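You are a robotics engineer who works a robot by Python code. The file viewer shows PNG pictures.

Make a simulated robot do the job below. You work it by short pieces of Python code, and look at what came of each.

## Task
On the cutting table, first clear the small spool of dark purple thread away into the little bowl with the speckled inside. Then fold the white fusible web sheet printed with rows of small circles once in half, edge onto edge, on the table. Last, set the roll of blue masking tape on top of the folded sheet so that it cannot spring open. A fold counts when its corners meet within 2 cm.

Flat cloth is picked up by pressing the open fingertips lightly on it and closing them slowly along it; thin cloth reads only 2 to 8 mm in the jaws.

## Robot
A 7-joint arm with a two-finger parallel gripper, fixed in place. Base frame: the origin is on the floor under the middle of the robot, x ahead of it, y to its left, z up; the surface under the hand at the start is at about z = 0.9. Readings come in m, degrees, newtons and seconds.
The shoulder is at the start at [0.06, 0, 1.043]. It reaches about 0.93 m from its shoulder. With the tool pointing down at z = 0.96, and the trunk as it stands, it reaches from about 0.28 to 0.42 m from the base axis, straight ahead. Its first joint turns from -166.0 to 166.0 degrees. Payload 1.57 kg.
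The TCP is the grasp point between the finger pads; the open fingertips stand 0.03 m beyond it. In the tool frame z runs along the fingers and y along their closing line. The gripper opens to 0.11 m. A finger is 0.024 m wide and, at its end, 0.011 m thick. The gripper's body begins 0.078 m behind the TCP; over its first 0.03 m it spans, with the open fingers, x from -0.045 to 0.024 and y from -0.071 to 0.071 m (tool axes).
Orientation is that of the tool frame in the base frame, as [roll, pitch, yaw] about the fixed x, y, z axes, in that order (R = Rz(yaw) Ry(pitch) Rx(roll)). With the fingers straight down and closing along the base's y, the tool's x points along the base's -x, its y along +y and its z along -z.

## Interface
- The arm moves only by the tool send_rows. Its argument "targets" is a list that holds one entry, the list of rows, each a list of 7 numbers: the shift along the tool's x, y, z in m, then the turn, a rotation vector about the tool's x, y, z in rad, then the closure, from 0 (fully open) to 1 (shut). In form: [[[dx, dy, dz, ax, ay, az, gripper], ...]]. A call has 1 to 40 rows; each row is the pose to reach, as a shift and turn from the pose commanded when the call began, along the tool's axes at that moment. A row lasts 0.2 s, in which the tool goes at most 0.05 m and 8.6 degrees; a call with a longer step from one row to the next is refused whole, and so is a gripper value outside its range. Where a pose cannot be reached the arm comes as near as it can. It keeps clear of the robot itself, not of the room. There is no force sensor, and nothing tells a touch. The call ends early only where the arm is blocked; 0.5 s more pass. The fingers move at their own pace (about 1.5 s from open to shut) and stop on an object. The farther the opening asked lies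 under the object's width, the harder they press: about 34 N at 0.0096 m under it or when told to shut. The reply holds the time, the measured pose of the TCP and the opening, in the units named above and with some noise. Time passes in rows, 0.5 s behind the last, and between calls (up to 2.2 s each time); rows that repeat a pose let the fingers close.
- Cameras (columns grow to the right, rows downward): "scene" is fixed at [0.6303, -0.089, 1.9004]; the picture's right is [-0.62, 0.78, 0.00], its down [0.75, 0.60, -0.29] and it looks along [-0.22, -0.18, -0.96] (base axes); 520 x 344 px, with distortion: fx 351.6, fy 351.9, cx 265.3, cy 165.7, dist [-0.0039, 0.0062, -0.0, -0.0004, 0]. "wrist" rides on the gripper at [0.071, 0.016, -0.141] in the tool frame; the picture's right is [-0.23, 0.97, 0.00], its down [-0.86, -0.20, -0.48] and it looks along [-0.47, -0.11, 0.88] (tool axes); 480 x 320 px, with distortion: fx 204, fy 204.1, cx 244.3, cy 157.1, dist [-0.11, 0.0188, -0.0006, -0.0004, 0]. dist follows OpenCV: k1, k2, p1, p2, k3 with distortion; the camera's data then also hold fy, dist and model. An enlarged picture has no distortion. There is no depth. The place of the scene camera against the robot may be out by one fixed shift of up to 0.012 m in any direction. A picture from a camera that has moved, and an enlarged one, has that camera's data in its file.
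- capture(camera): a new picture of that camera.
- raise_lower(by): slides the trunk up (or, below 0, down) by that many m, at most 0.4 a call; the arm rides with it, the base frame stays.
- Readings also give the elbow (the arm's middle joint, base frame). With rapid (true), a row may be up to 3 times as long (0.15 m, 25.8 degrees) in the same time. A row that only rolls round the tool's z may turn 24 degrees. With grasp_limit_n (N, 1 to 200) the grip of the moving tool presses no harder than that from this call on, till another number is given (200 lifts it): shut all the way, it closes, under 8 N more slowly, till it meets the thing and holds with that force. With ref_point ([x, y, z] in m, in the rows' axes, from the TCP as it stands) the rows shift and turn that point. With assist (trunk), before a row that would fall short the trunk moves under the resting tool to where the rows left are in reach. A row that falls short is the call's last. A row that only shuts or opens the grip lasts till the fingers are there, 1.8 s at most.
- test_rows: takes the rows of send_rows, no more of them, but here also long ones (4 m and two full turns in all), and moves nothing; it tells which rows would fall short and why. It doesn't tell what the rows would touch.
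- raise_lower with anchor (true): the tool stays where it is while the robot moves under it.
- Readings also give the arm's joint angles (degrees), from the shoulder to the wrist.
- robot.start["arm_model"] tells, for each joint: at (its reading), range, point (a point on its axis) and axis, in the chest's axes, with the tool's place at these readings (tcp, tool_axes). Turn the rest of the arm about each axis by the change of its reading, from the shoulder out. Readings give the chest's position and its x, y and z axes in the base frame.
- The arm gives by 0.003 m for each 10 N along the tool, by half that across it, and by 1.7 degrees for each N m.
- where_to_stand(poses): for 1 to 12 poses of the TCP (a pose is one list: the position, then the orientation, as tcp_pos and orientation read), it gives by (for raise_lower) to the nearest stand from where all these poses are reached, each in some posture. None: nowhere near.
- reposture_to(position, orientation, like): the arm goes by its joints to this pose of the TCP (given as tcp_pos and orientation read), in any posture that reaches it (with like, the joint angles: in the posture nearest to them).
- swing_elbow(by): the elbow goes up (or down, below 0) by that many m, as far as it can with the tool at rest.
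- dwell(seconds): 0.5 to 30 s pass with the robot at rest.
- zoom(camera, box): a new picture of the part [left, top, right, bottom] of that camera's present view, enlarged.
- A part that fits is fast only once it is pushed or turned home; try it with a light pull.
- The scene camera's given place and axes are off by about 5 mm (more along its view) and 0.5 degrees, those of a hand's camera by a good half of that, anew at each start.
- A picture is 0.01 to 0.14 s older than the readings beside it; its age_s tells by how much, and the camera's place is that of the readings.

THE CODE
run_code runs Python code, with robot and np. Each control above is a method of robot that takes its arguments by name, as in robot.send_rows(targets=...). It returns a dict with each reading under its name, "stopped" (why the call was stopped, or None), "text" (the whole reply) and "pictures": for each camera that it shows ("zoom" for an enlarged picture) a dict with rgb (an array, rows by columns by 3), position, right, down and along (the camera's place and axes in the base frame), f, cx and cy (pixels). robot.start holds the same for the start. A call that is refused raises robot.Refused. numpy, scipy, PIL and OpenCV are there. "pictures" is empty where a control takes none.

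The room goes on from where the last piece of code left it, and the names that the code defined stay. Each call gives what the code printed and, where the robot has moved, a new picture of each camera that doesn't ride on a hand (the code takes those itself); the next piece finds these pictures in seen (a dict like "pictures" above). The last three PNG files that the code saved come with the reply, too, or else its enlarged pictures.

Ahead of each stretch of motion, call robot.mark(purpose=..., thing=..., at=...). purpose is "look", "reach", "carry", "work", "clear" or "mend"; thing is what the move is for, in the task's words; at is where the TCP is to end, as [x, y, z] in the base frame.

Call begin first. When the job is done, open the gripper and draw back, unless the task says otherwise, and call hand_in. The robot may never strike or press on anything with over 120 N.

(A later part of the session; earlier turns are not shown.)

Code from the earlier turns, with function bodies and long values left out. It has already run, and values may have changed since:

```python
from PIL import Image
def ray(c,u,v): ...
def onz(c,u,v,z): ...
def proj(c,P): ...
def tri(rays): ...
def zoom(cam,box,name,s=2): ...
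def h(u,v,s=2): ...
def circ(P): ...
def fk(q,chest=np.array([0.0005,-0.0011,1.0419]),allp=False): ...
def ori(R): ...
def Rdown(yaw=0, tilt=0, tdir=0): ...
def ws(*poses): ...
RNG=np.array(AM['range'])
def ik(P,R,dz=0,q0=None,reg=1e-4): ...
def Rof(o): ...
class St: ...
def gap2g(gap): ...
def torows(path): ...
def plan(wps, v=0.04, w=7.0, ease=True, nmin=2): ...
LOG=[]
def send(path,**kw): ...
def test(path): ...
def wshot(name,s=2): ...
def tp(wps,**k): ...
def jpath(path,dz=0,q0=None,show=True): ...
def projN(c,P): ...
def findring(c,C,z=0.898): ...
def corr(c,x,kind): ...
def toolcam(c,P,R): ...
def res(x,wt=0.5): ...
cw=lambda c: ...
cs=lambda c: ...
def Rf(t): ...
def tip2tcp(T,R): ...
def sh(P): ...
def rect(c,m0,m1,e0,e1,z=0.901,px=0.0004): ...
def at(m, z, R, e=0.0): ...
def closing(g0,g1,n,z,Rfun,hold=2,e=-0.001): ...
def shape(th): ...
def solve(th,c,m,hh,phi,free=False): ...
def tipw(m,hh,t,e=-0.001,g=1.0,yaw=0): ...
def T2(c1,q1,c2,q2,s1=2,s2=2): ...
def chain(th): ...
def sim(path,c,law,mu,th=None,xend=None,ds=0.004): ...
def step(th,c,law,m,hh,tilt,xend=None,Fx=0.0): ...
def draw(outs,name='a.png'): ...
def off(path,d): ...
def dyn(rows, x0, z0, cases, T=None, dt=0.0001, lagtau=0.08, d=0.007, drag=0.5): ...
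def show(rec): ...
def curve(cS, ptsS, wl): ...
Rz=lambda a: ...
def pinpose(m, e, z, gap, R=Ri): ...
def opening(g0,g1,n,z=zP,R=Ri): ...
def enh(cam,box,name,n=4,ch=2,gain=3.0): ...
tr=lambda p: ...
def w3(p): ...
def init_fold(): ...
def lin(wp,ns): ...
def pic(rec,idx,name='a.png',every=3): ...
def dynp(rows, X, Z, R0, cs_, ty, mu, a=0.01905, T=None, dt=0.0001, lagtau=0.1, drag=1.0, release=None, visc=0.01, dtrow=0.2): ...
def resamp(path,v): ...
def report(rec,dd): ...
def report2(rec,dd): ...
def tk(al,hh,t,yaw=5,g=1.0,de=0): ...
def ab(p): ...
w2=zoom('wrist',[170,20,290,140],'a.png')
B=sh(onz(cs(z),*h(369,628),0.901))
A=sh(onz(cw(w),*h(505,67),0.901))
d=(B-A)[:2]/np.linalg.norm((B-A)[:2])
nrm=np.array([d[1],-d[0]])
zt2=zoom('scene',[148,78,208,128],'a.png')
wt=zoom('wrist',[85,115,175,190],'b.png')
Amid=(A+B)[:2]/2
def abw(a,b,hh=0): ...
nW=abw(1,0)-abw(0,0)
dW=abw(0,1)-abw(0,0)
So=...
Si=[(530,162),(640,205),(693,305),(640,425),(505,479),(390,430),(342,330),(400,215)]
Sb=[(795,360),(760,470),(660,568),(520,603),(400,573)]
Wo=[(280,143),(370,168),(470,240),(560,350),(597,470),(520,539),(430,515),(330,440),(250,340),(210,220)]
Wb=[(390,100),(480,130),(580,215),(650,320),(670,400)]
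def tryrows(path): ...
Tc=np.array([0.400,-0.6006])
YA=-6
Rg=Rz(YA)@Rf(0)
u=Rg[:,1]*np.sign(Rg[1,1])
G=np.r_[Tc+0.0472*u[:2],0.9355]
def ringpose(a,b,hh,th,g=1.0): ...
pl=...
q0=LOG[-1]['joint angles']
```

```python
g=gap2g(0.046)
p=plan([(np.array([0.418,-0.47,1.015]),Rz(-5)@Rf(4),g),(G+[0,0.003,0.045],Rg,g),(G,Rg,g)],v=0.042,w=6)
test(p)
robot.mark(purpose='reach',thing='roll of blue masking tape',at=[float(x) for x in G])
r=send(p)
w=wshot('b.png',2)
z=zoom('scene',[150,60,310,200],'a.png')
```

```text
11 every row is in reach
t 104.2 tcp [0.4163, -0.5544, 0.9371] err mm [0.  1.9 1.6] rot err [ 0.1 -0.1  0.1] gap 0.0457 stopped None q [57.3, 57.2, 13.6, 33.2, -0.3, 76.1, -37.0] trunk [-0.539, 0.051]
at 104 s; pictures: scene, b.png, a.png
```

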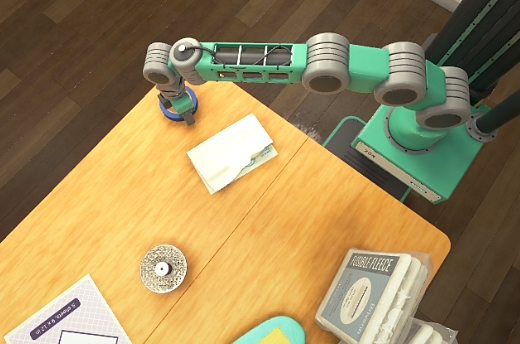

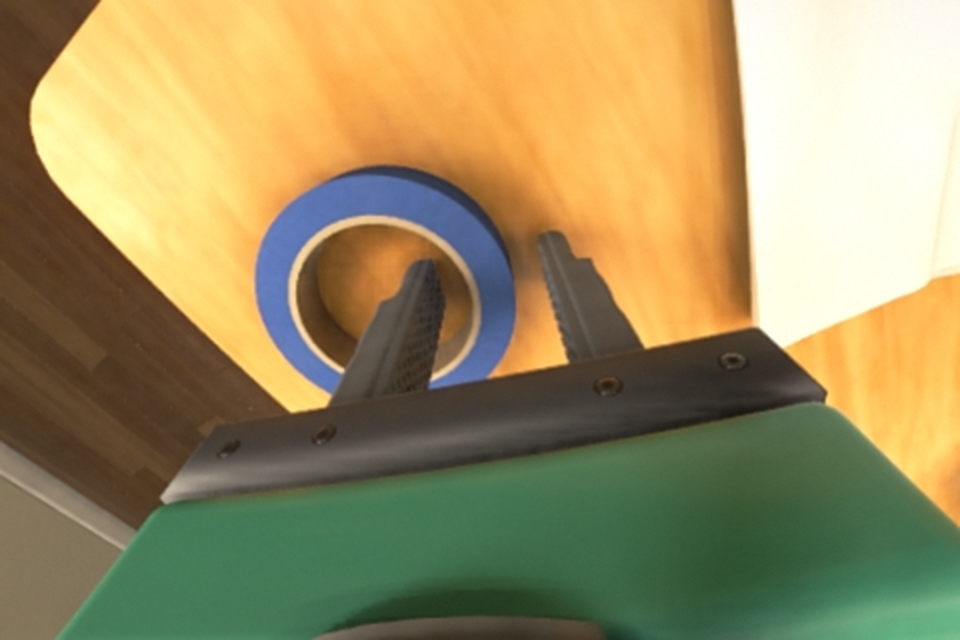

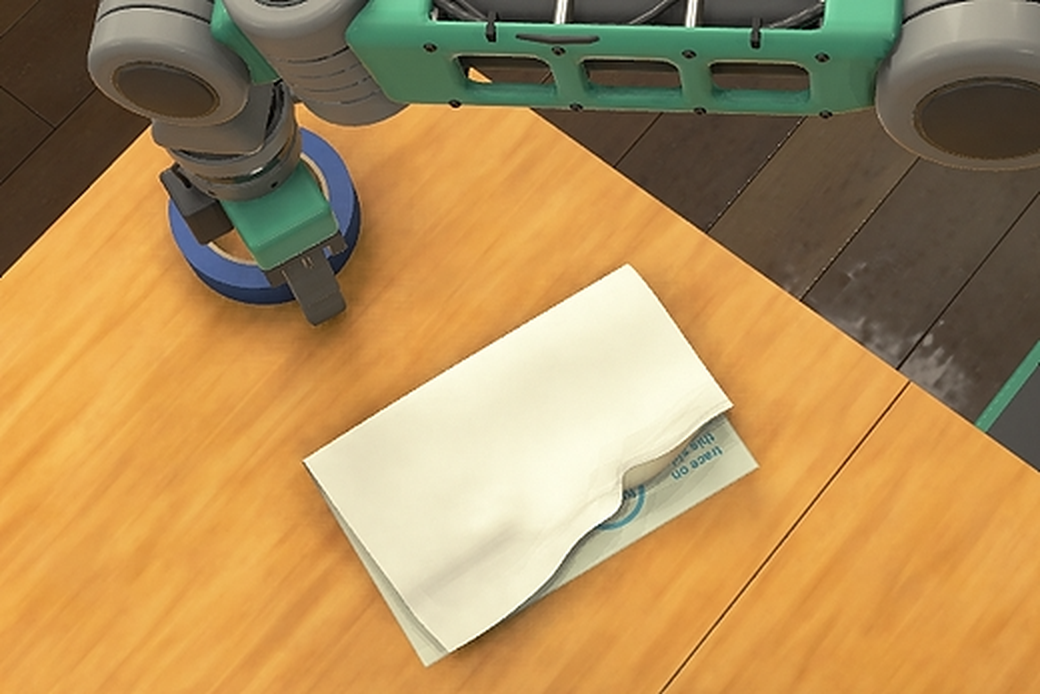

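```python
zs1=zoom('scene',[225,130,285,175],'a.png')
zs0=zoom('scene',[180,140,240,200],'b.png')
wz=zoom('wrist',[360,60,480,180],'c.png')
```

```text
at 104 s; pictures: a.png, b.png, c.png
```

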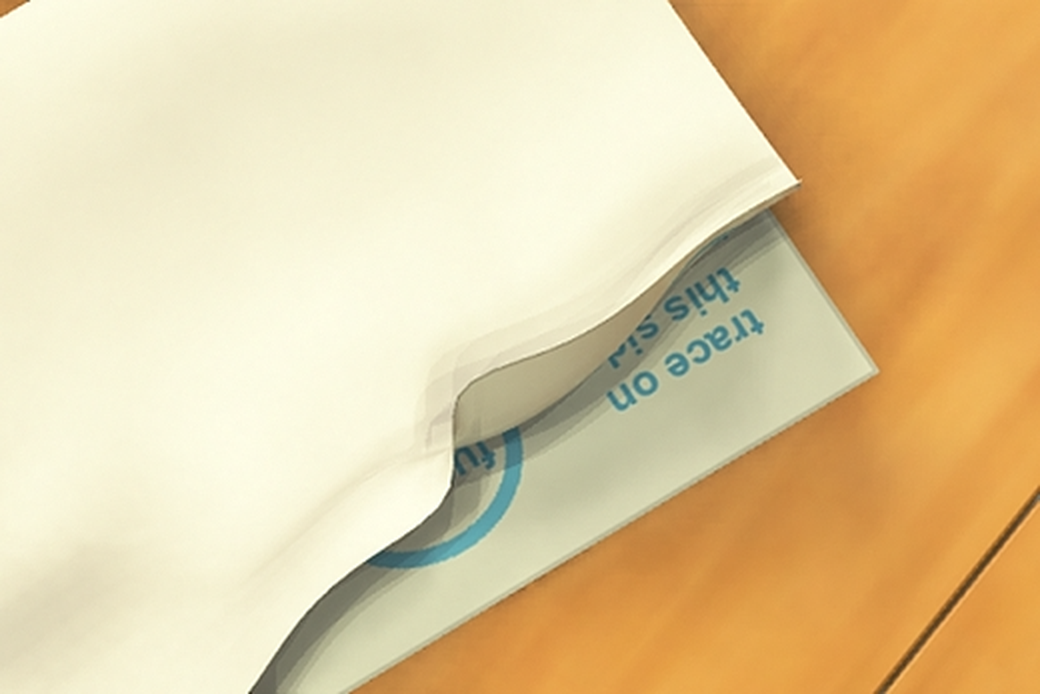

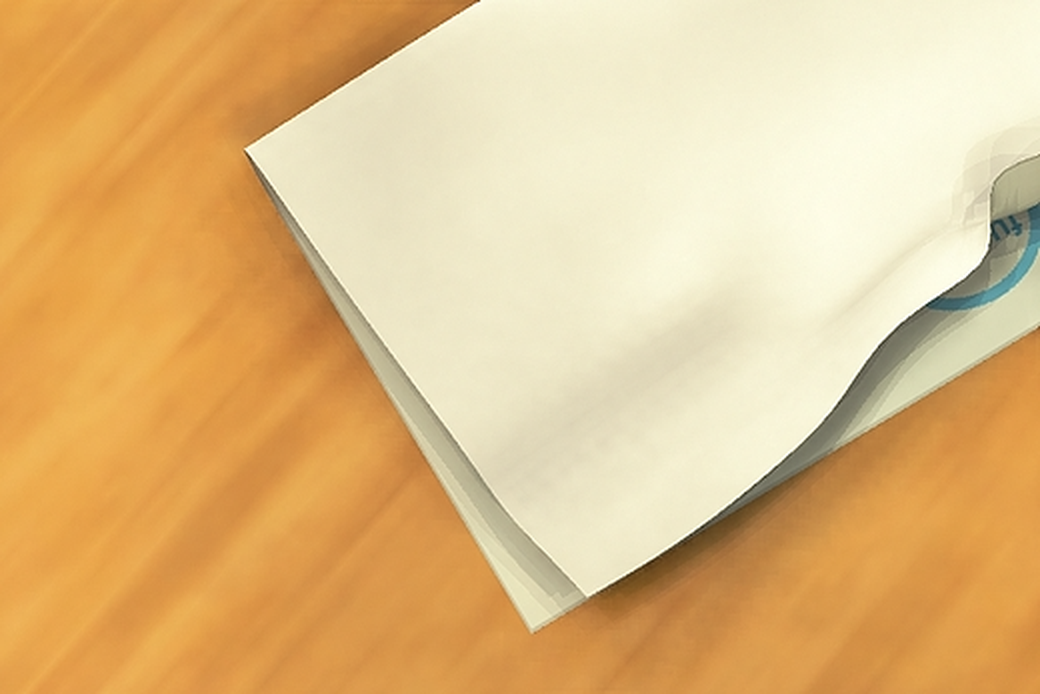

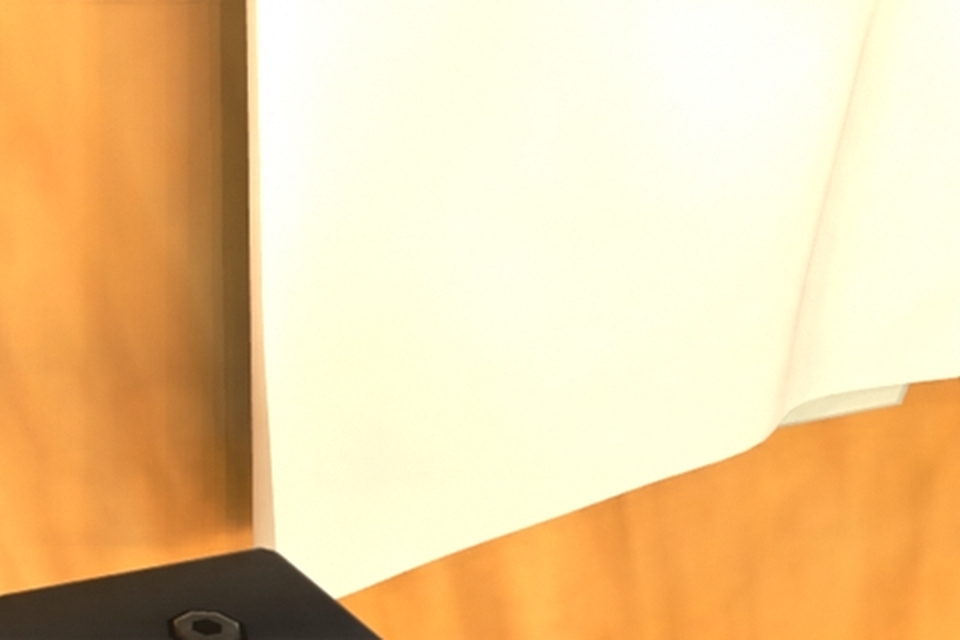

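```python
def curve2(cS,ptsS,wl,wcam=cw):
    R_w=[]
    for c,pts in wl:
        pts=np.array(pts,float)
        for i in range(len(pts)-1):
            for f_ in np.linspace(0,1,25): R_w.append(ray(wcam(c),*h(*(pts[i]*(1-f_)+pts[i+1]*f_))))
    for q in ptsS:
        rs_=ray(cs(cS),*h(*q));b=min((tri([rs_,rw]) for rw in R_w),key=lambda x:x[1][0]);print(q,ab(sh(b[0])),round(b[1][0],4))
print('B wrist',ab(sh(onz(cw(wz),*h(903,404),0.901))),'B scene',ab(sh(onz(cs(zs0),*h(532,633),0.901))),'A scene',ab(sh(onz(cs(zs1),*h(878,372),0.901))))
print('far edge')
curve2(zs0,[(300,220),(350,290),(400,362),(450,432),(480,478),(510,520),(550,560),(586,598)],[(wz,[(280,620),(340,598),(440,560),(620,495),(730,457),(768,438),(785,412),(830,395),(900,384),(960,377),(1100,362)])])
print('lip')
curve2(zs1,[(801,181),(700,245),(620,312),(540,355),(470,382),(453,430),(450,490),(420,525),(370,560),(310,610)],[(w2,[(398,124),(405,180),(422,247),(455,320),(471,400),(473,440),(480,463),(500,473),(530,478),(548,490),(562,520),(570,560),(585,610),(600,640)])])
print('base')
curve2(zs1,[(770,208),(700,258),(640,330),(580,388),(520,428),(460,447)],[(w2,[(428,110),(432,150),(445,220),(490,310),(520,390),(528,470)])])
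print('C ray',[ab(sh(onz(cs(zs0),*h(586,598),zz))) for zz in (0.905,0.915,0.925,0.935)])
```

```text
B wrist [-0.0022  0.1143  0.    ] B scene [0.0004 0.1153 0.    ] A scene [-0.0018 -0.1144  0.    ]
far edge
(300, 220) [-0.1143  0.1125  0.0267] 0.0001
(350, 290) [-0.0933  0.1108  0.0228] 0.0001
(400, 362) [-0.0715  0.1091  0.0193] 0.0001
(450, 432) [-0.0504  0.1074  0.0161] 0.0
(480, 478) [-0.0378  0.1068  0.0106] 0.0
(510, 520) [-0.0261  0.1058  0.0055] 0.0
(550, 560) [-0.0102  0.1023  0.0118] 0.0
(586, 598) [0.0042 0.0999 0.0181] 0.0005
lip
(801, 181) [-0.0307 -0.1138  0.038 ] 0.0007
(700, 245) [-0.0311 -0.092   0.0358] 0.0001
(620, 312) [-0.0297 -0.0735  0.029 ] 0.0
(540, 355) [-0.0321 -0.0573  0.023 ] 0.0001
(470, 382) [-0.0359 -0.044   0.0183] 0.0
(453, 430) [-0.0288 -0.036   0.0206] 0.0001
(450, 490) [-0.0208 -0.0303  0.0139] 0.0
(420, 525) [-0.0188 -0.0223  0.0106] 0.0
(370, 560) [-0.0185 -0.011   0.0082] 0.0
(310, 610) [-0.0156  0.0038  0.01  ] 0.0
base
(770, 208) [-0.0398 -0.1136  0.0047] 0.0
(700, 258) [-0.0354 -0.0949  0.0138] 0.0
(640, 330) [-0.0294 -0.0777  0.0134] 0.0002
(580, 388) [-0.0259 -0.0621  0.0116] 0.0001
(520, 428) [-0.0263 -0.0489  0.007 ] 0.0
(460, 447) [-0.034  -0.0394 -0.0095] 0.0
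C ray [array([0.0008, 0.0995, 0.004 ]), array([0.0034, 0.0995, 0.014 ]), array([0.006 , 0.0994, 0.024 ]), array([0.0086, 0.0994, 0.034 ])]
at 104 s; pictures: none, as the robot has not moved
```

```python
robot.mark(purpose='reach',thing='roll of blue masking tape',at=[float(x) for x in G])
r=send([(G,Rg,1.0)])
wg=wshot('b.png',2)
azs=np.degrees(np.arctan2(nW[1],nW[0]))
def ring2(a,b,hh,th,g=1.0):
    # front bottom rim at (a,b,hh); th>0: rear of the roll raised
    R=Rdown(azs-180,th,azs+180); fwd=R[:,0]
    cb=abw(a,b,hh)-fwd*0.0565
    return (cb+R[:,1]*0.0472-R[:,2]*0.0355,R,g)
P,R,_=ring2(0.01,-0.035,0.002,0); print(R,ab(sh(P)))
pc=plan([(G+[0,0.004,0.04],Rg,1.0),(np.array([0.412,-0.47,1.01]),Rdown(azs-90-42,6,azs+180),1.0),ring2(-0.075,-0.035,0.045,14)],v=0.04,w=7.5)
test(pc)
o=jpath(pc[::3]+[pc[-1],ring2(0.01,-0.035,0.008,15),ring2(0.01,-0.035,0.002,0)],dz=0.09,q0=r['joint angles'])
```

```text
t 105.3 tcp [0.4164, -0.5546, 0.9369] err mm [0.1 1.7 1.4] rot err [ 0.1 -0.1  0.1] gap 0.0175 stopped None q [57.3, 57.2, 13.6, 33.2, -0.3, 76.1, -37.0] trunk [-0.539, 0.051]
[[ 0.3408  0.9401  0.    ]
 [ 0.9401 -0.3408  0.    ]
 [ 0.      0.     -1.    ]] [-0.0465  0.0122  0.0375]
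16 every row is in reach
[ 0.416 -0.556  0.947] [ 57.  56.  13.  33.  -0.  77. -37.] 0.0
[ 0.415 -0.532  0.995] [ 55.  44.  17.  42.   5.  75. -26.] 0.0
[ 0.412 -0.483  1.009] [51. 29. 24. 56. 11. 68. -7.] 0.0
[ 0.412 -0.452  1.01 ] [47. 20. 29. 63. 15. 63. 14.] 0.0
[ 0.415 -0.429  1.004] [43. 15. 32. 67. 20. 58. 35.] 0.0
[ 0.418 -0.418  0.994] [40. 14. 34. 68. 24. 56. 49.] 0.0
[ 0.418 -0.418  0.994] [40. 14. 34. 68. 24. 56. 49.] 0.0
[ 0.448 -0.337  0.958] [30. 10. 39. 75. 24. 51. 60.] 0.0
[ 0.444 -0.347  0.938] [42. 15. 37. 71.  0. 57. 68.] 0.0
at 105 s; pictures: scene, b.png
```

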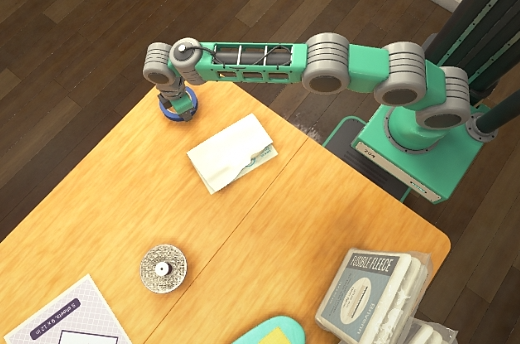

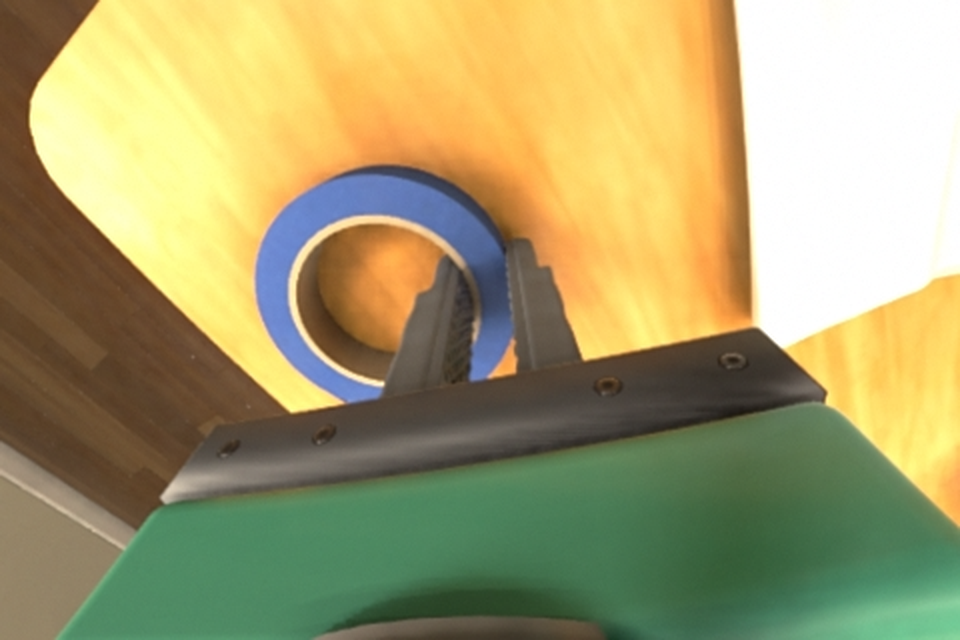

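```python
def ring2(a,b,hh,th,g=1.0):
    R=Rdown(azs-180,th,azs+180); fwd=R[:,0]
    cb=abw(a,b,hh)-fwd*0.0565
    return (cb+R[:,1]*0.0472-R[:,2]*0.0367,R,g)
pc=plan([(G+[0,0.004,0.04],Rg,1.0),(np.array([0.412,-0.48,1.01]),Rdown(azs-90-40,6,azs+180),1.0),ring2(-0.07,-0.036,0.04,14)],v=0.04,w=7.5)
robot.mark(purpose='carry',thing='roll of blue masking tape',at=[float(x) for x in ring2(0.01,-0.035,0.002,0)[0]])
r=send(pc)
w=wshot('b.png',2)
z=zoom('scene',[150,80,310,200],'a.png')
```

```text
t 109.0 tcp [0.4197, -0.4132, 0.99] err mm [ 0.6 -0.9 -0.3] rot err [ 0.  -0.2 -0.1] gap 0.0175 stopped None q [40.0, 13.7, 35.2, 68.1, 23.6, 55.7, 49.6] trunk [-0.539, 0.051]
at 109 s; pictures: scene, b.png, a.png
```

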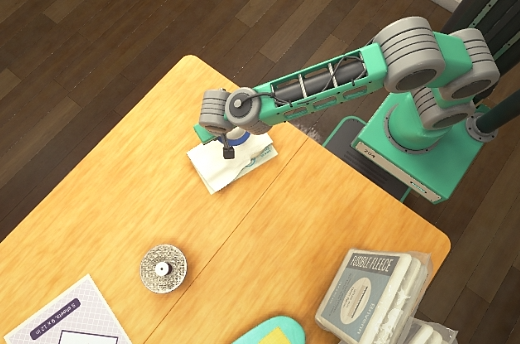

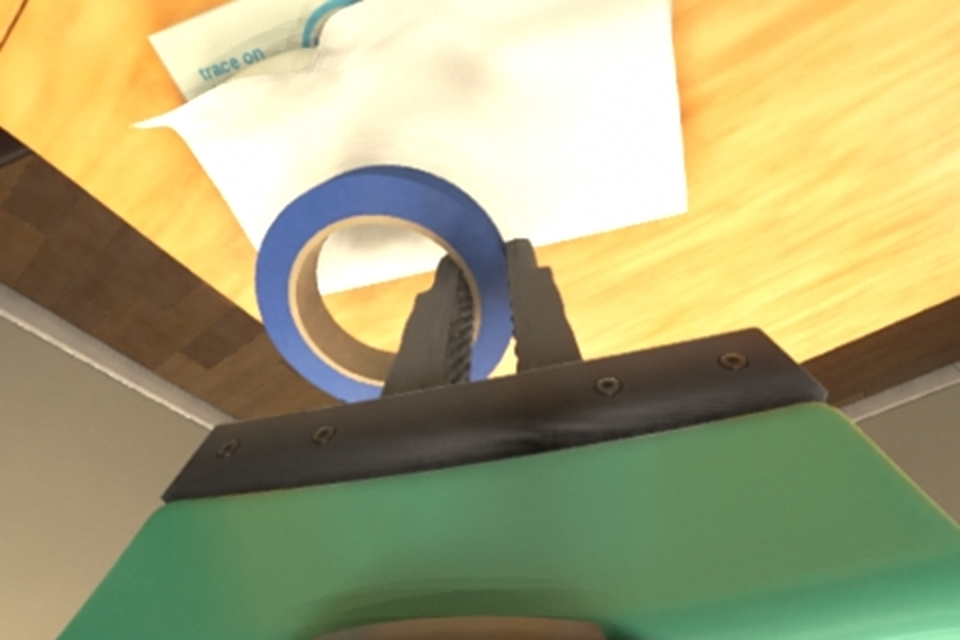

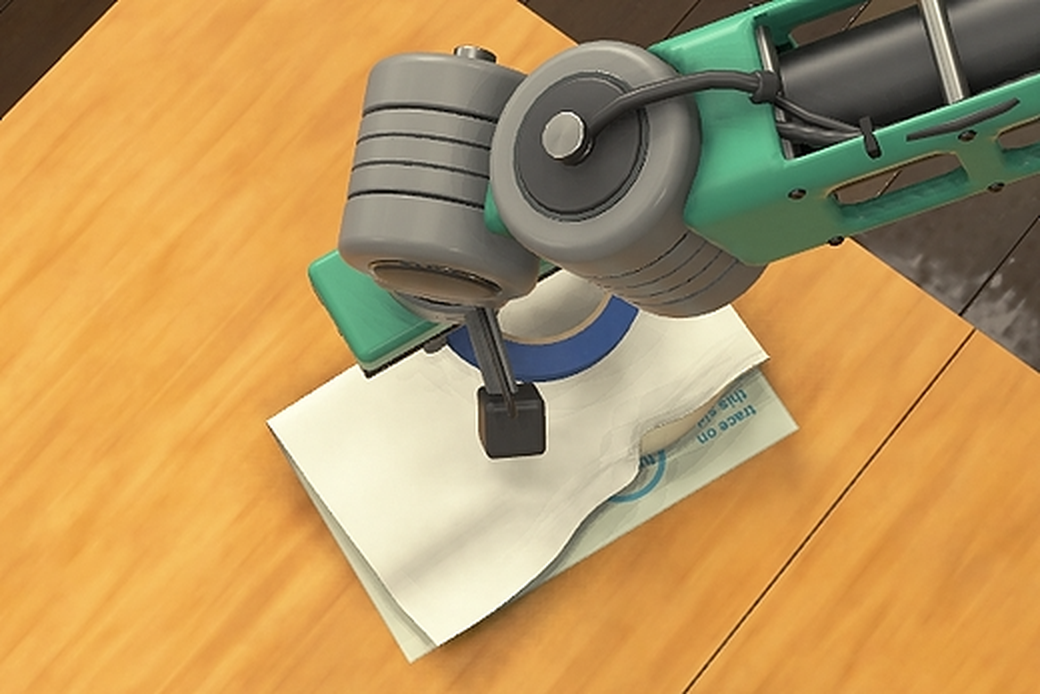

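```python
wl=zoom('wrist',[55,0,195,90],'a.png')
im=wl['rgb'].astype(float)[:,:,2]; lo,hi=190,255
Image.fromarray(np.clip((im-lo)/(hi-lo)*255,0,255).astype(np.uint8)).resize((960,640),Image.BICUBIC).save('b.png')
print(ab(sh(cw(wl)['position'])))
```

```text
[-0.0158  0.0288  0.2081]
at 109 s; pictures: a.png, b.png
```

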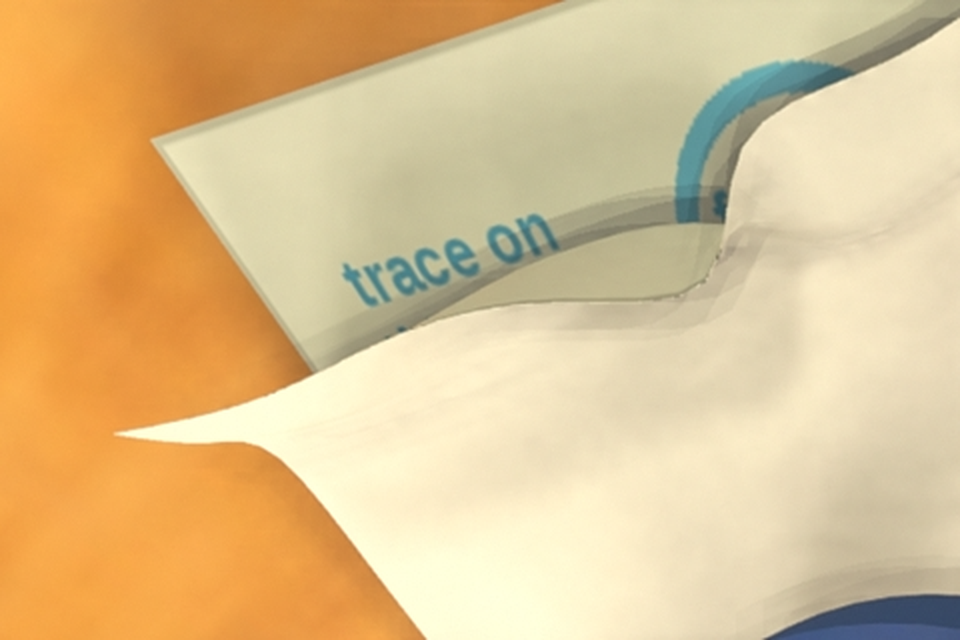

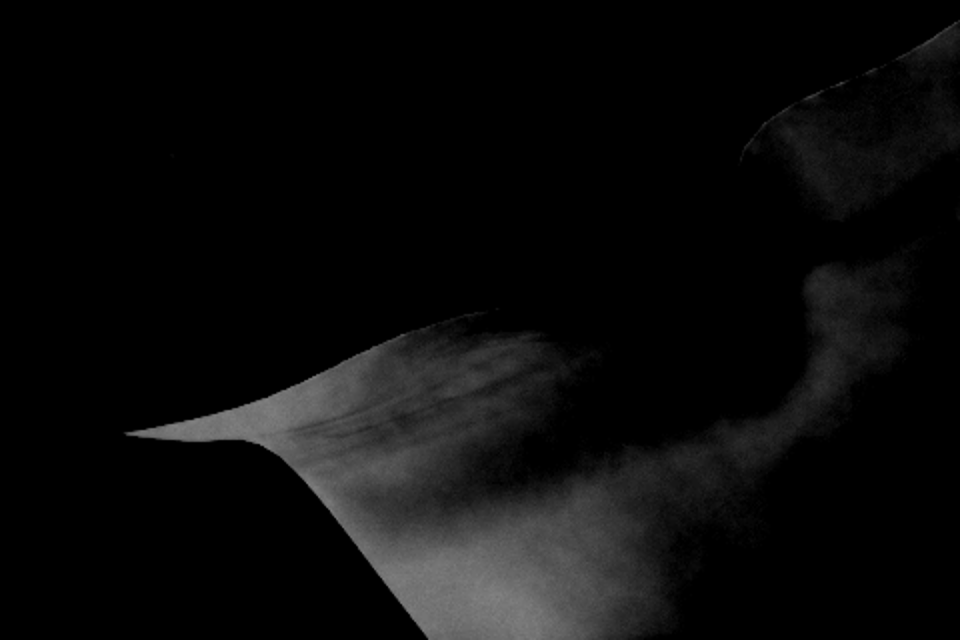

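```python
print('A',ab(sh(onz(cw(wl),*h(151,141),0.901))))
P,e=tri([ray(cw(wl),*h(114,434)),ray(cw(w2),*h(398,124)),ray(cs(zs1),*h(801,181))]);print('D',ab(sh(P)),e)
curve2(zs1,[(700,245),(620,312),(540,355),(470,382),(453,430),(450,490),(420,525),(370,560)],[(wl,[(114,434),(260,398),(400,333),(480,307),(560,300),(660,297),(700,283),(720,255),(730,190),(745,145),(775,113),(850,78),(960,20)])])
def curve3(cA,pts,wl_):
    R_w=[]
    for c,pp in wl_:
        pp=np.array(pp,float)
        for i in range(len(pp)-1):
            for f_ in np.linspace(0,1,25): R_w.append(ray(cw(c),*h(*(pp[i]*(1-f_)+pp[i+1]*f_))))
    for q in pts:
        rs_=ray(cw(cA),*h(*q));b=min((tri([rs_,rw]) for rw in R_w),key=lambda x:x[1][0]);print(q,ab(sh(b[0])),round(b[1][0],4))
print('w2-wl')
curve3(w2,[(422,247),(455,320),(471,400),(480,463),(530,478),(548,490),(570,560)],[(wl,[(114,434),(260,398),(400,333),(480,307),(560,300),(660,297),(700,283),(720,255),(730,190),(745,145),(775,113),(850,78),(960,20)])])
print('near side edge')
curve3(w2,[(100,163),(200,138),(300,115),(380,96),(418,90)],[(w,[(160,126),(178,130),(205,172),(235,218),(258,252),(290,290),(322,295)])])
print('base',[ab(sh(onz(cw(wl),*h(640,226),zz))) for zz in (0.905,0.915,0.925)])
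```

```text
A [ 0.0017 -0.1141  0.    ]
D [-0.0271 -0.1127  0.0448] [np.float64(0.0015452467668919938), np.float64(0.0005797733832750844), np.float64(0.0019881101477755687)]
(700, 245) [-0.0257 -0.0886  0.0533] 0.0
(620, 312) [-0.0242 -0.0703  0.0473] 0.0
(540, 355) [-0.0245 -0.0533  0.0484] 0.0
(470, 382) [-0.0272 -0.0399  0.0469] 0.0
(453, 430) [-0.0269 -0.0352  0.0267] 0.0
(450, 490) [-0.0186 -0.0293  0.0216] 0.0
(420, 525) [-0.0151 -0.0207  0.0237] 0.0001
(370, 560) [-0.0139 -0.0093  0.0247] 0.0
w2-wl
(422, 247) [-0.0263 -0.0911  0.0443] 0.0001
(455, 320) [-0.0247 -0.0757  0.0386] 0.0001
(471, 400) [-0.0253 -0.0581  0.0366] 0.0
(480, 463) [-0.029  -0.0417  0.0302] 0.0
(530, 478) [-0.022  -0.0338  0.0181] 0.0
(548, 490) [-0.0181 -0.0302  0.0168] 0.0
(570, 560) [-0.014  -0.0119  0.0185] 0.0
near side edge
(100, 163) [-0.1314 -0.1166  0.0114] 0.0002
(200, 138) [-0.0969 -0.1179  0.0134] 0.0001
(300, 115) [-0.0693 -0.1191  0.0113] 0.0001
(380, 96) [-0.0483 -0.1199  0.0099] 0.0001
(418, 90) [-0.0384 -0.1197  0.0102] 0.0
base [array([-0.0225, -0.0525,  0.004 ]), array([-0.0221, -0.0485,  0.014 ]), array([-0.0218, -0.0445,  0.024 ])]
at 109 s; pictures: none, as the robot has not moved
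```

```python
S=[(-0.064,0.033,14),(-0.051,0.023,14),(-0.034,0.017,14),(-0.015,0.013,13),(0.001,0.010,11),(0.009,0.008,9),(0.011,0.007,8)]
p=[ring2(a,-0.036,hh,th) for a,hh,th in S]
test(p)
robot.mark(purpose='carry',thing='roll of blue masking tape',at=[float(x) for x in ring2(0.01,-0.035,0.002,0)[0]])
r=send(p)
w=wshot('b.png',2)
z=zoom('scene',[150,80,310,200],'a.png')
```

```text
7 every row is in reach
t 110.9 tcp [0.4466, -0.3406, 0.9529] err mm [1.5 0.2 0.7] rot err [-0.2  0.1 -0.1] gap 0.0175 stopped None q [35.6, 10.7, 39.2, 72.4, 13.7, 54.7, 63.0] trunk [-0.539, 0.051]
at 111 s; pictures: scene, b.png, a.png
```

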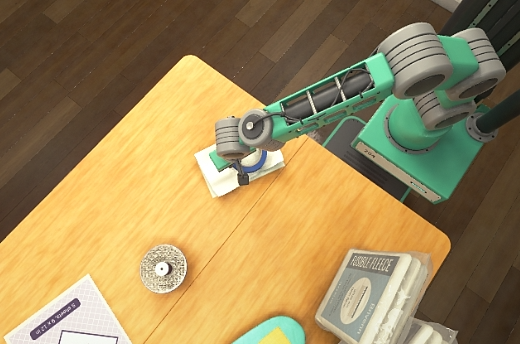

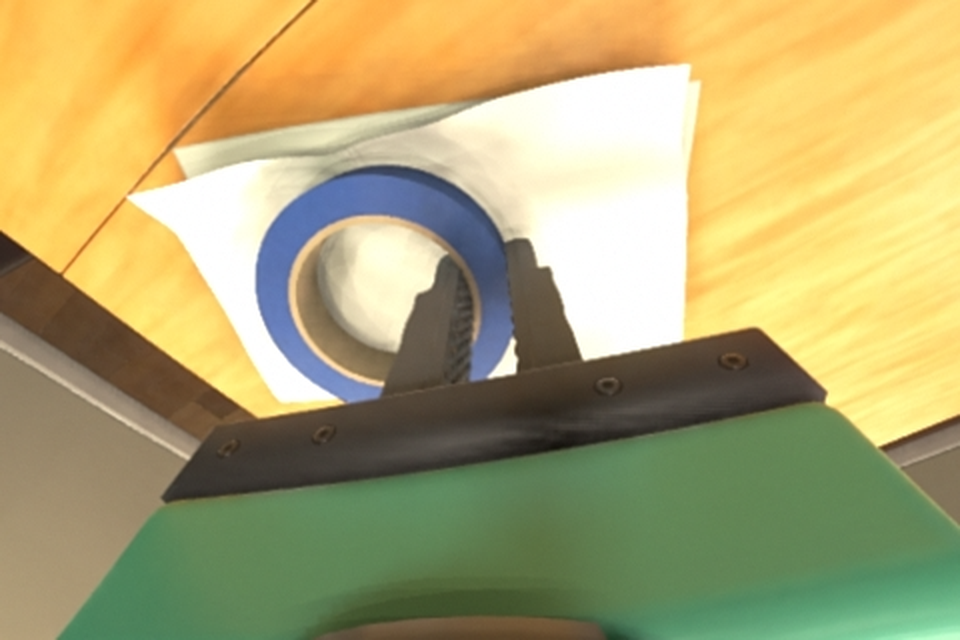

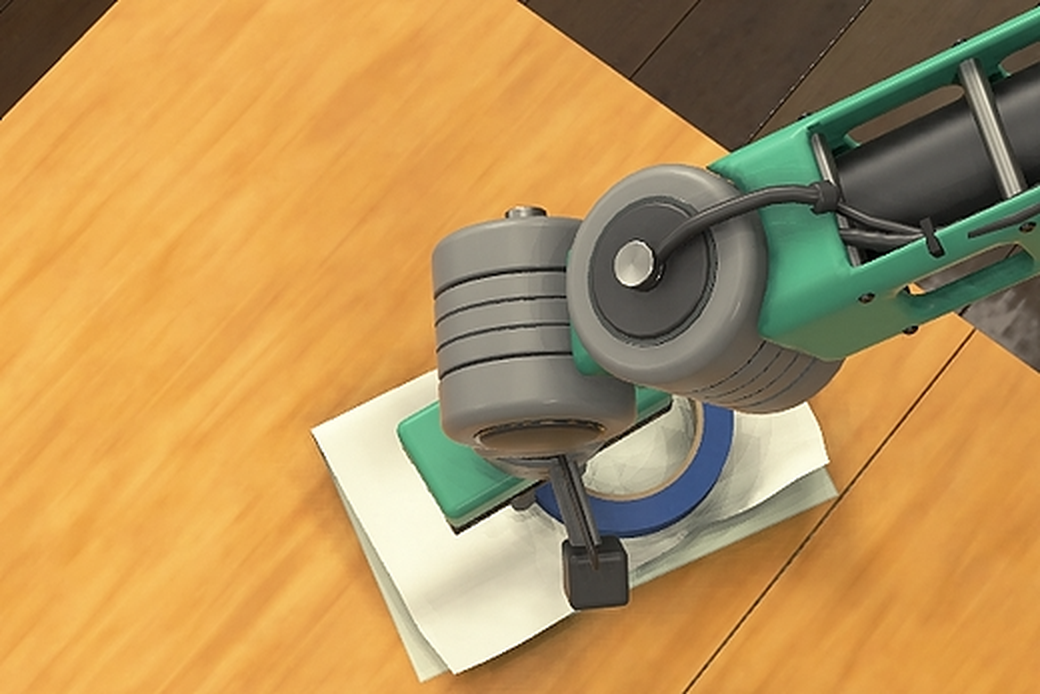

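```python
def frame(Aw,Bw):
    global A,B,d,nrm,Amid,nW,dW,azs
    A,B=sh(Aw),sh(Bw); d=(B-A)[:2]/np.linalg.norm((B-A)[:2]);nrm=np.array([d[1],-d[0]]);Amid=(A+B)[:2]/2
    nW=abw(1,0)-abw(0,0); dW=abw(0,1)-abw(0,0); azs=np.degrees(np.arctan2(nW[1],nW[0]))
    print('A',A,'B',B,'len',np.linalg.norm(A-B),'azs',azs)
def TT(cS,qS,cW,qW):
    P,e=tri([ray(cs(cS),*h(*qS)),ray(cw(cW),*h(*qW))]);return P,round(e[0],4)
def ringnow():
    P=np.array(LOG[-1]['tcp_pos']);R=Rof(LOG[-1]['orientation']);cb=P-R[:,1]*0.0472+R[:,2]*0.0367
    return ab(sh(cb)),ab(sh(cb+R[:,0]*0.0565))
As,Bs=onz(cs(z),*h(838,495),0.901),onz(cs(z),*h(420,682),0.901)
Aw,Bw=onz(cw(w),*h(173,150),0.901),onz(cw(w),*h(701,81),0.901)
print(ab(sh(As)),ab(sh(Aw)),ab(sh(Bs)),ab(sh(Bw)))
frame((As+Aw)/2,(Bs+Bw)/2)
for n,a_,b_ in [('C',(455,674),(690,64)),('D',(829,463),(126,197))]:
    P,e=TT(z,a_,w,b_);print(n,ab(sh(P)),e)
print('fold far',[ab(sh(onz(cs(z),*h(311,431),zz))) for zz in (0.901,0.911,0.921)],'near',[ab(sh(onz(cw(w),*h(282,403),zz))) for zz in (0.901,0.911)])
print('ring',ringnow())
wl=zoom('wrist',[55,40,245,150],'a.png')
wr=zoom('wrist',[230,15,370,125],'b.png')
zs0=zoom('scene',[185,140,245,205],'c.png')
```

```text
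[ 0.0388 -0.1122  0.    ] [ 0.0411 -0.1125  0.    ] [0.0111 0.1158 0.    ] [0.0125 0.1142 0.    ]
A [ 0.2003 -0.0781  0.901 ] B [0.1495 0.1453 0.901 ] len 0.22910287317564493 azs 63.01829174812728
C [0.0092 0.0972 0.024 ] 0.0005
D [-0.0063 -0.1096  0.0426] 0.0009
fold far [array([-0.1451,  0.1165,  0.    ]), array([-0.1411,  0.116 ,  0.01  ]), array([-0.1372,  0.1155,  0.02  ])] near [array([-0.1621, -0.1307,  0.    ]), array([-0.1517, -0.1221,  0.01  ])]
ring (array([-0.0741, -0.027 ,  0.0156]), array([-0.0186, -0.0338,  0.0075]))
at 111 s; pictures: a.png, b.png, c.png
```

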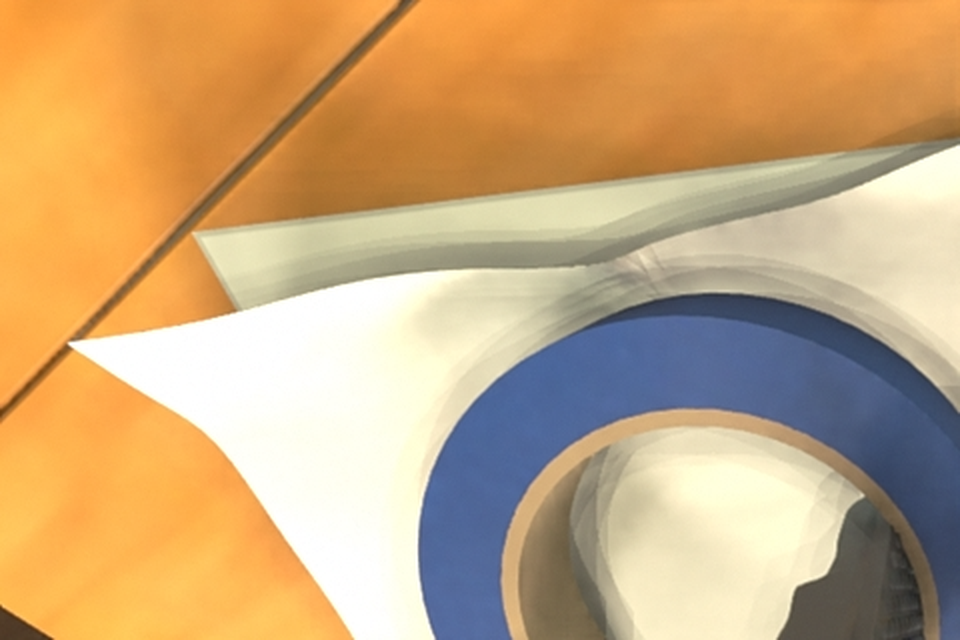

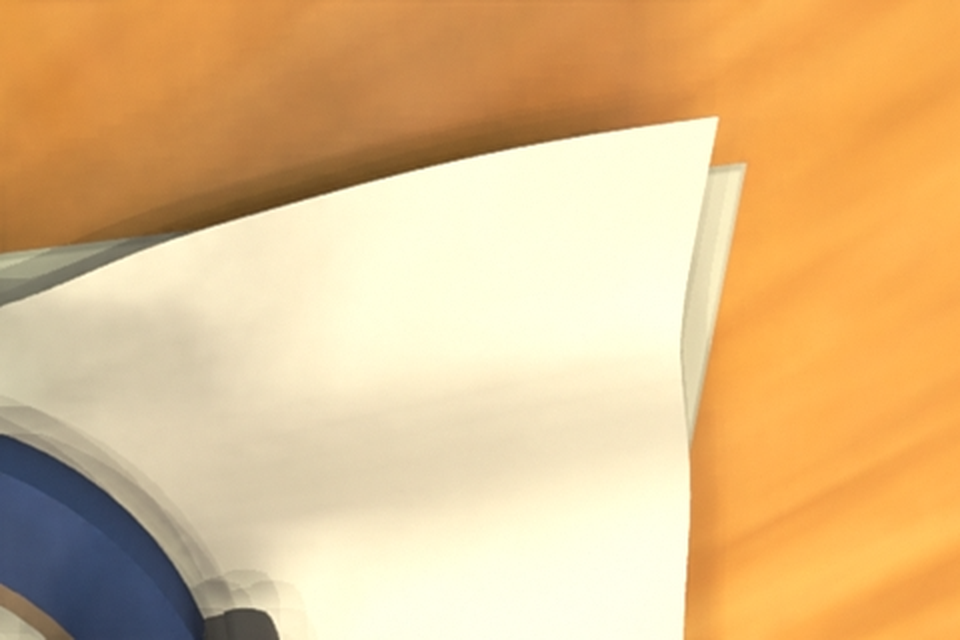

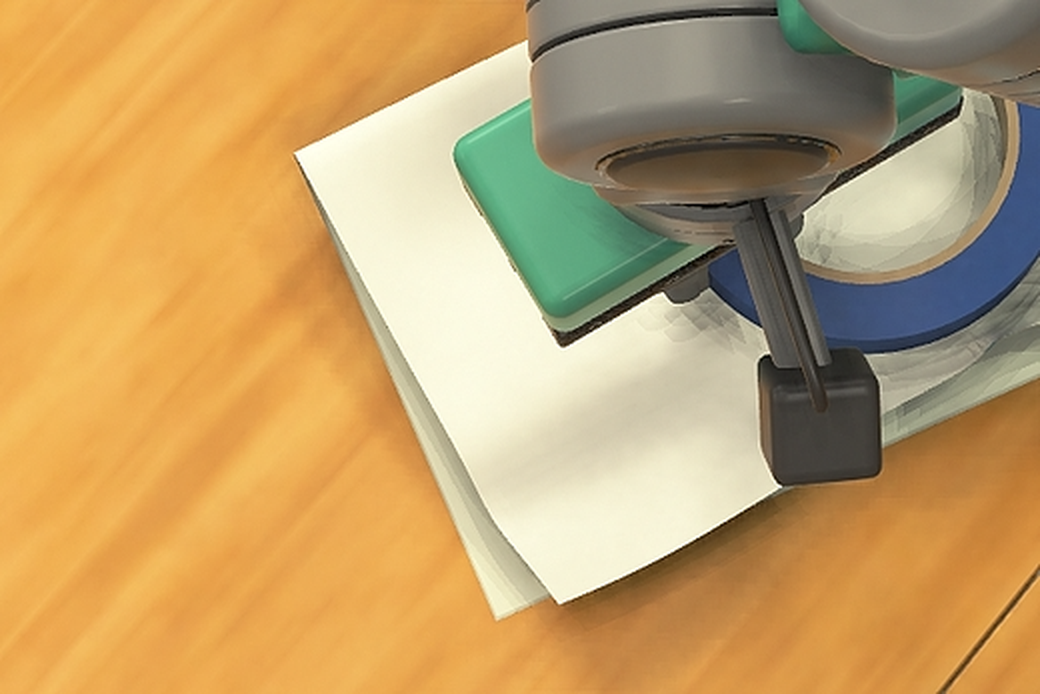

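```python
az0=70.07
def ring3(a,b,hh,th=0,g=1.0):
    # bottom centre of the roll at (a,b,hh)
    R=Rdown(az0-180,th,az0+180)
    return (abw(a,b,hh)+R[:,1]*0.0472-R[:,2]*0.0367,R,g)
S=[(-0.075,-0.028,0.026,6),(-0.073,-0.034,0.041,3),(-0.066,-0.048,0.047,0),(-0.060,-0.057,0.042,0),(-0.054,-0.058,0.028,0),(-0.050,-0.058,0.015,0),(-0.048,-0.058,0.006,0),(-0.048,-0.058,0.0025,0)]
p=[ring3(*x) for x in S]
test(p)
robot.mark(purpose='carry',thing='roll of blue masking tape',at=[float(x) for x in p[-1][0]])
r=send(p)
w=wshot('b.png',2)
z=zoom('scene',[170,95,310,205],'a.png')
```

```text
8 every row is in reach
t 112.8 tcp [0.4311, -0.3085, 0.9424] err mm [ 2.  -0.3  2.2] rot err [ 0.   0.1 -0.2] gap 0.0175 stopped None q [39.8, 6.3, 41.1, 77.5, 0.1, 55.2, 70.3] trunk [-0.539, 0.051]
at 113 s; pictures: scene, b.png, a.png
```

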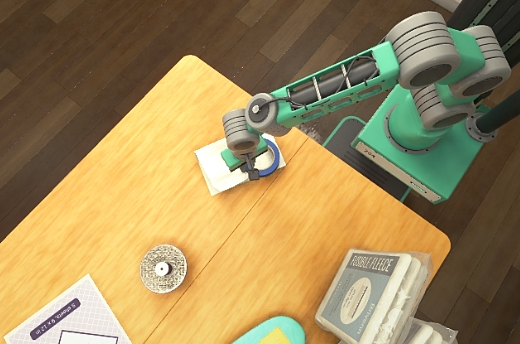

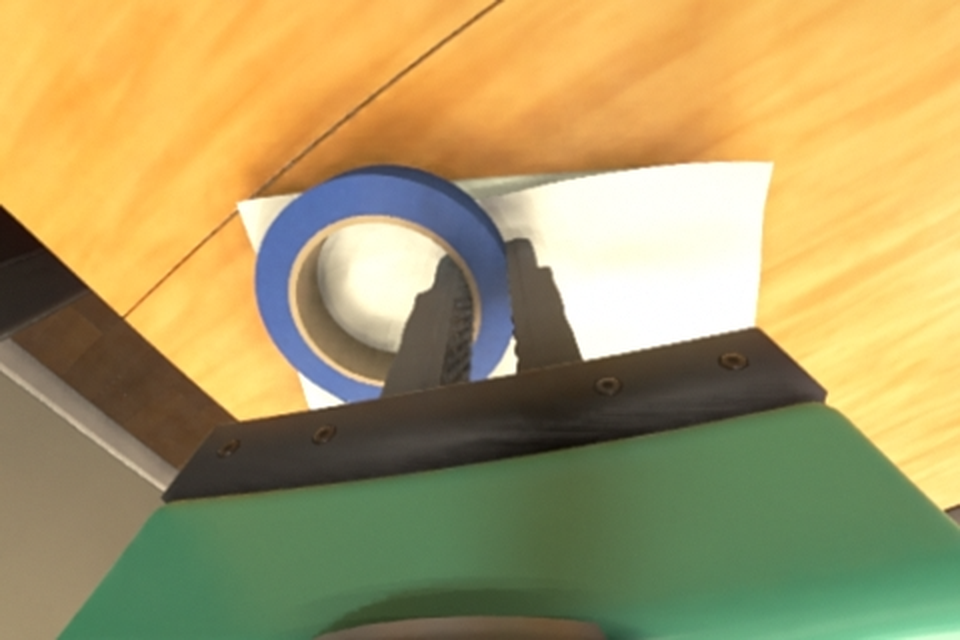

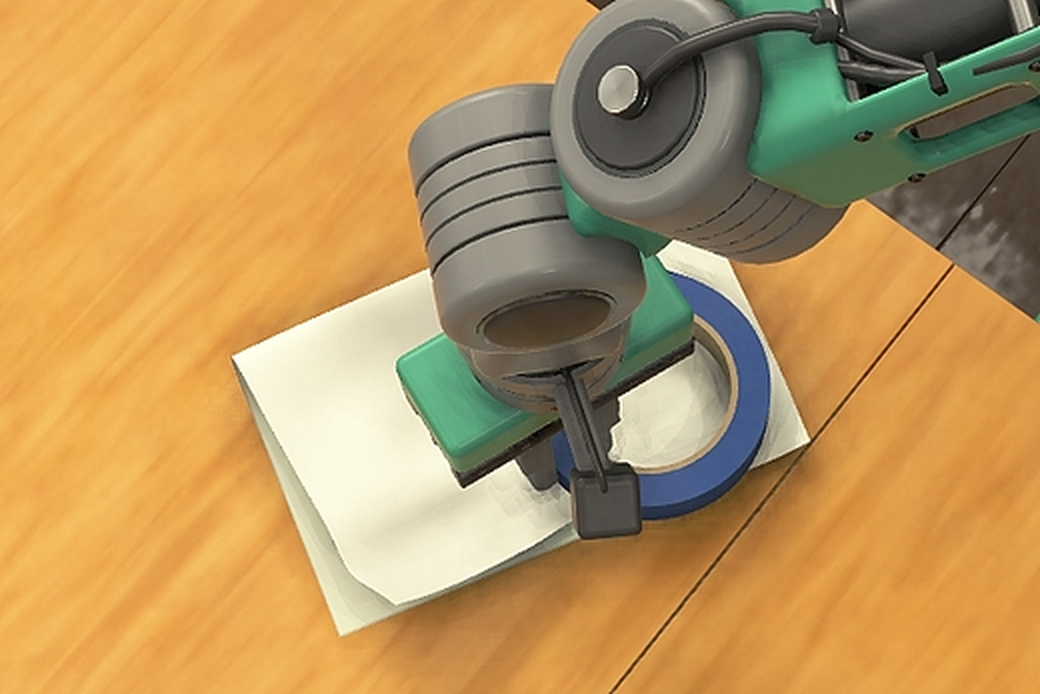

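```python
wl=zoom('wrist',[105,70,215,150],'a.png')
wr=zoom('wrist',[230,60,400,170],'b.png')
zs0=zoom('scene',[185,140,255,205],'c.png')
print('B',ab(sh(onz(cs(z),*h(339,636),0.901))))
for n,a_,b_ in [('C',(396,605),(773,162)),('D',(810,441),(237,202))]:
    P,e=TT(z,a_,w,b_);print(n,ab(sh(P)),e)
print('fold far',[ab(sh(onz(cs(z),*h(231,357),zz))) for zz in (0.901,0.911,0.921)],'near',[ab(sh(onz(cw(w),*h(311,410),zz))) for zz in (0.901,0.911)])
print('ring',ringnow())
```

```text
B [-0.008   0.1167  0.    ]
C [0.0025 0.0865 0.0475] 0.0008
D [ 0.0025 -0.1151  0.0126] 0.0013
fold far [array([-0.1532,  0.1123,  0.    ]), array([-0.1492,  0.1118,  0.01  ]), array([-0.1452,  0.1113,  0.02  ])] near [array([-0.1217, -0.1271,  0.    ]), array([-0.1134, -0.1201,  0.01  ])]
ring (array([-0.0472, -0.0561,  0.0048]), array([ 0.0089, -0.0629,  0.0048]))
at 113 s; pictures: a.png, b.png, c.png
```

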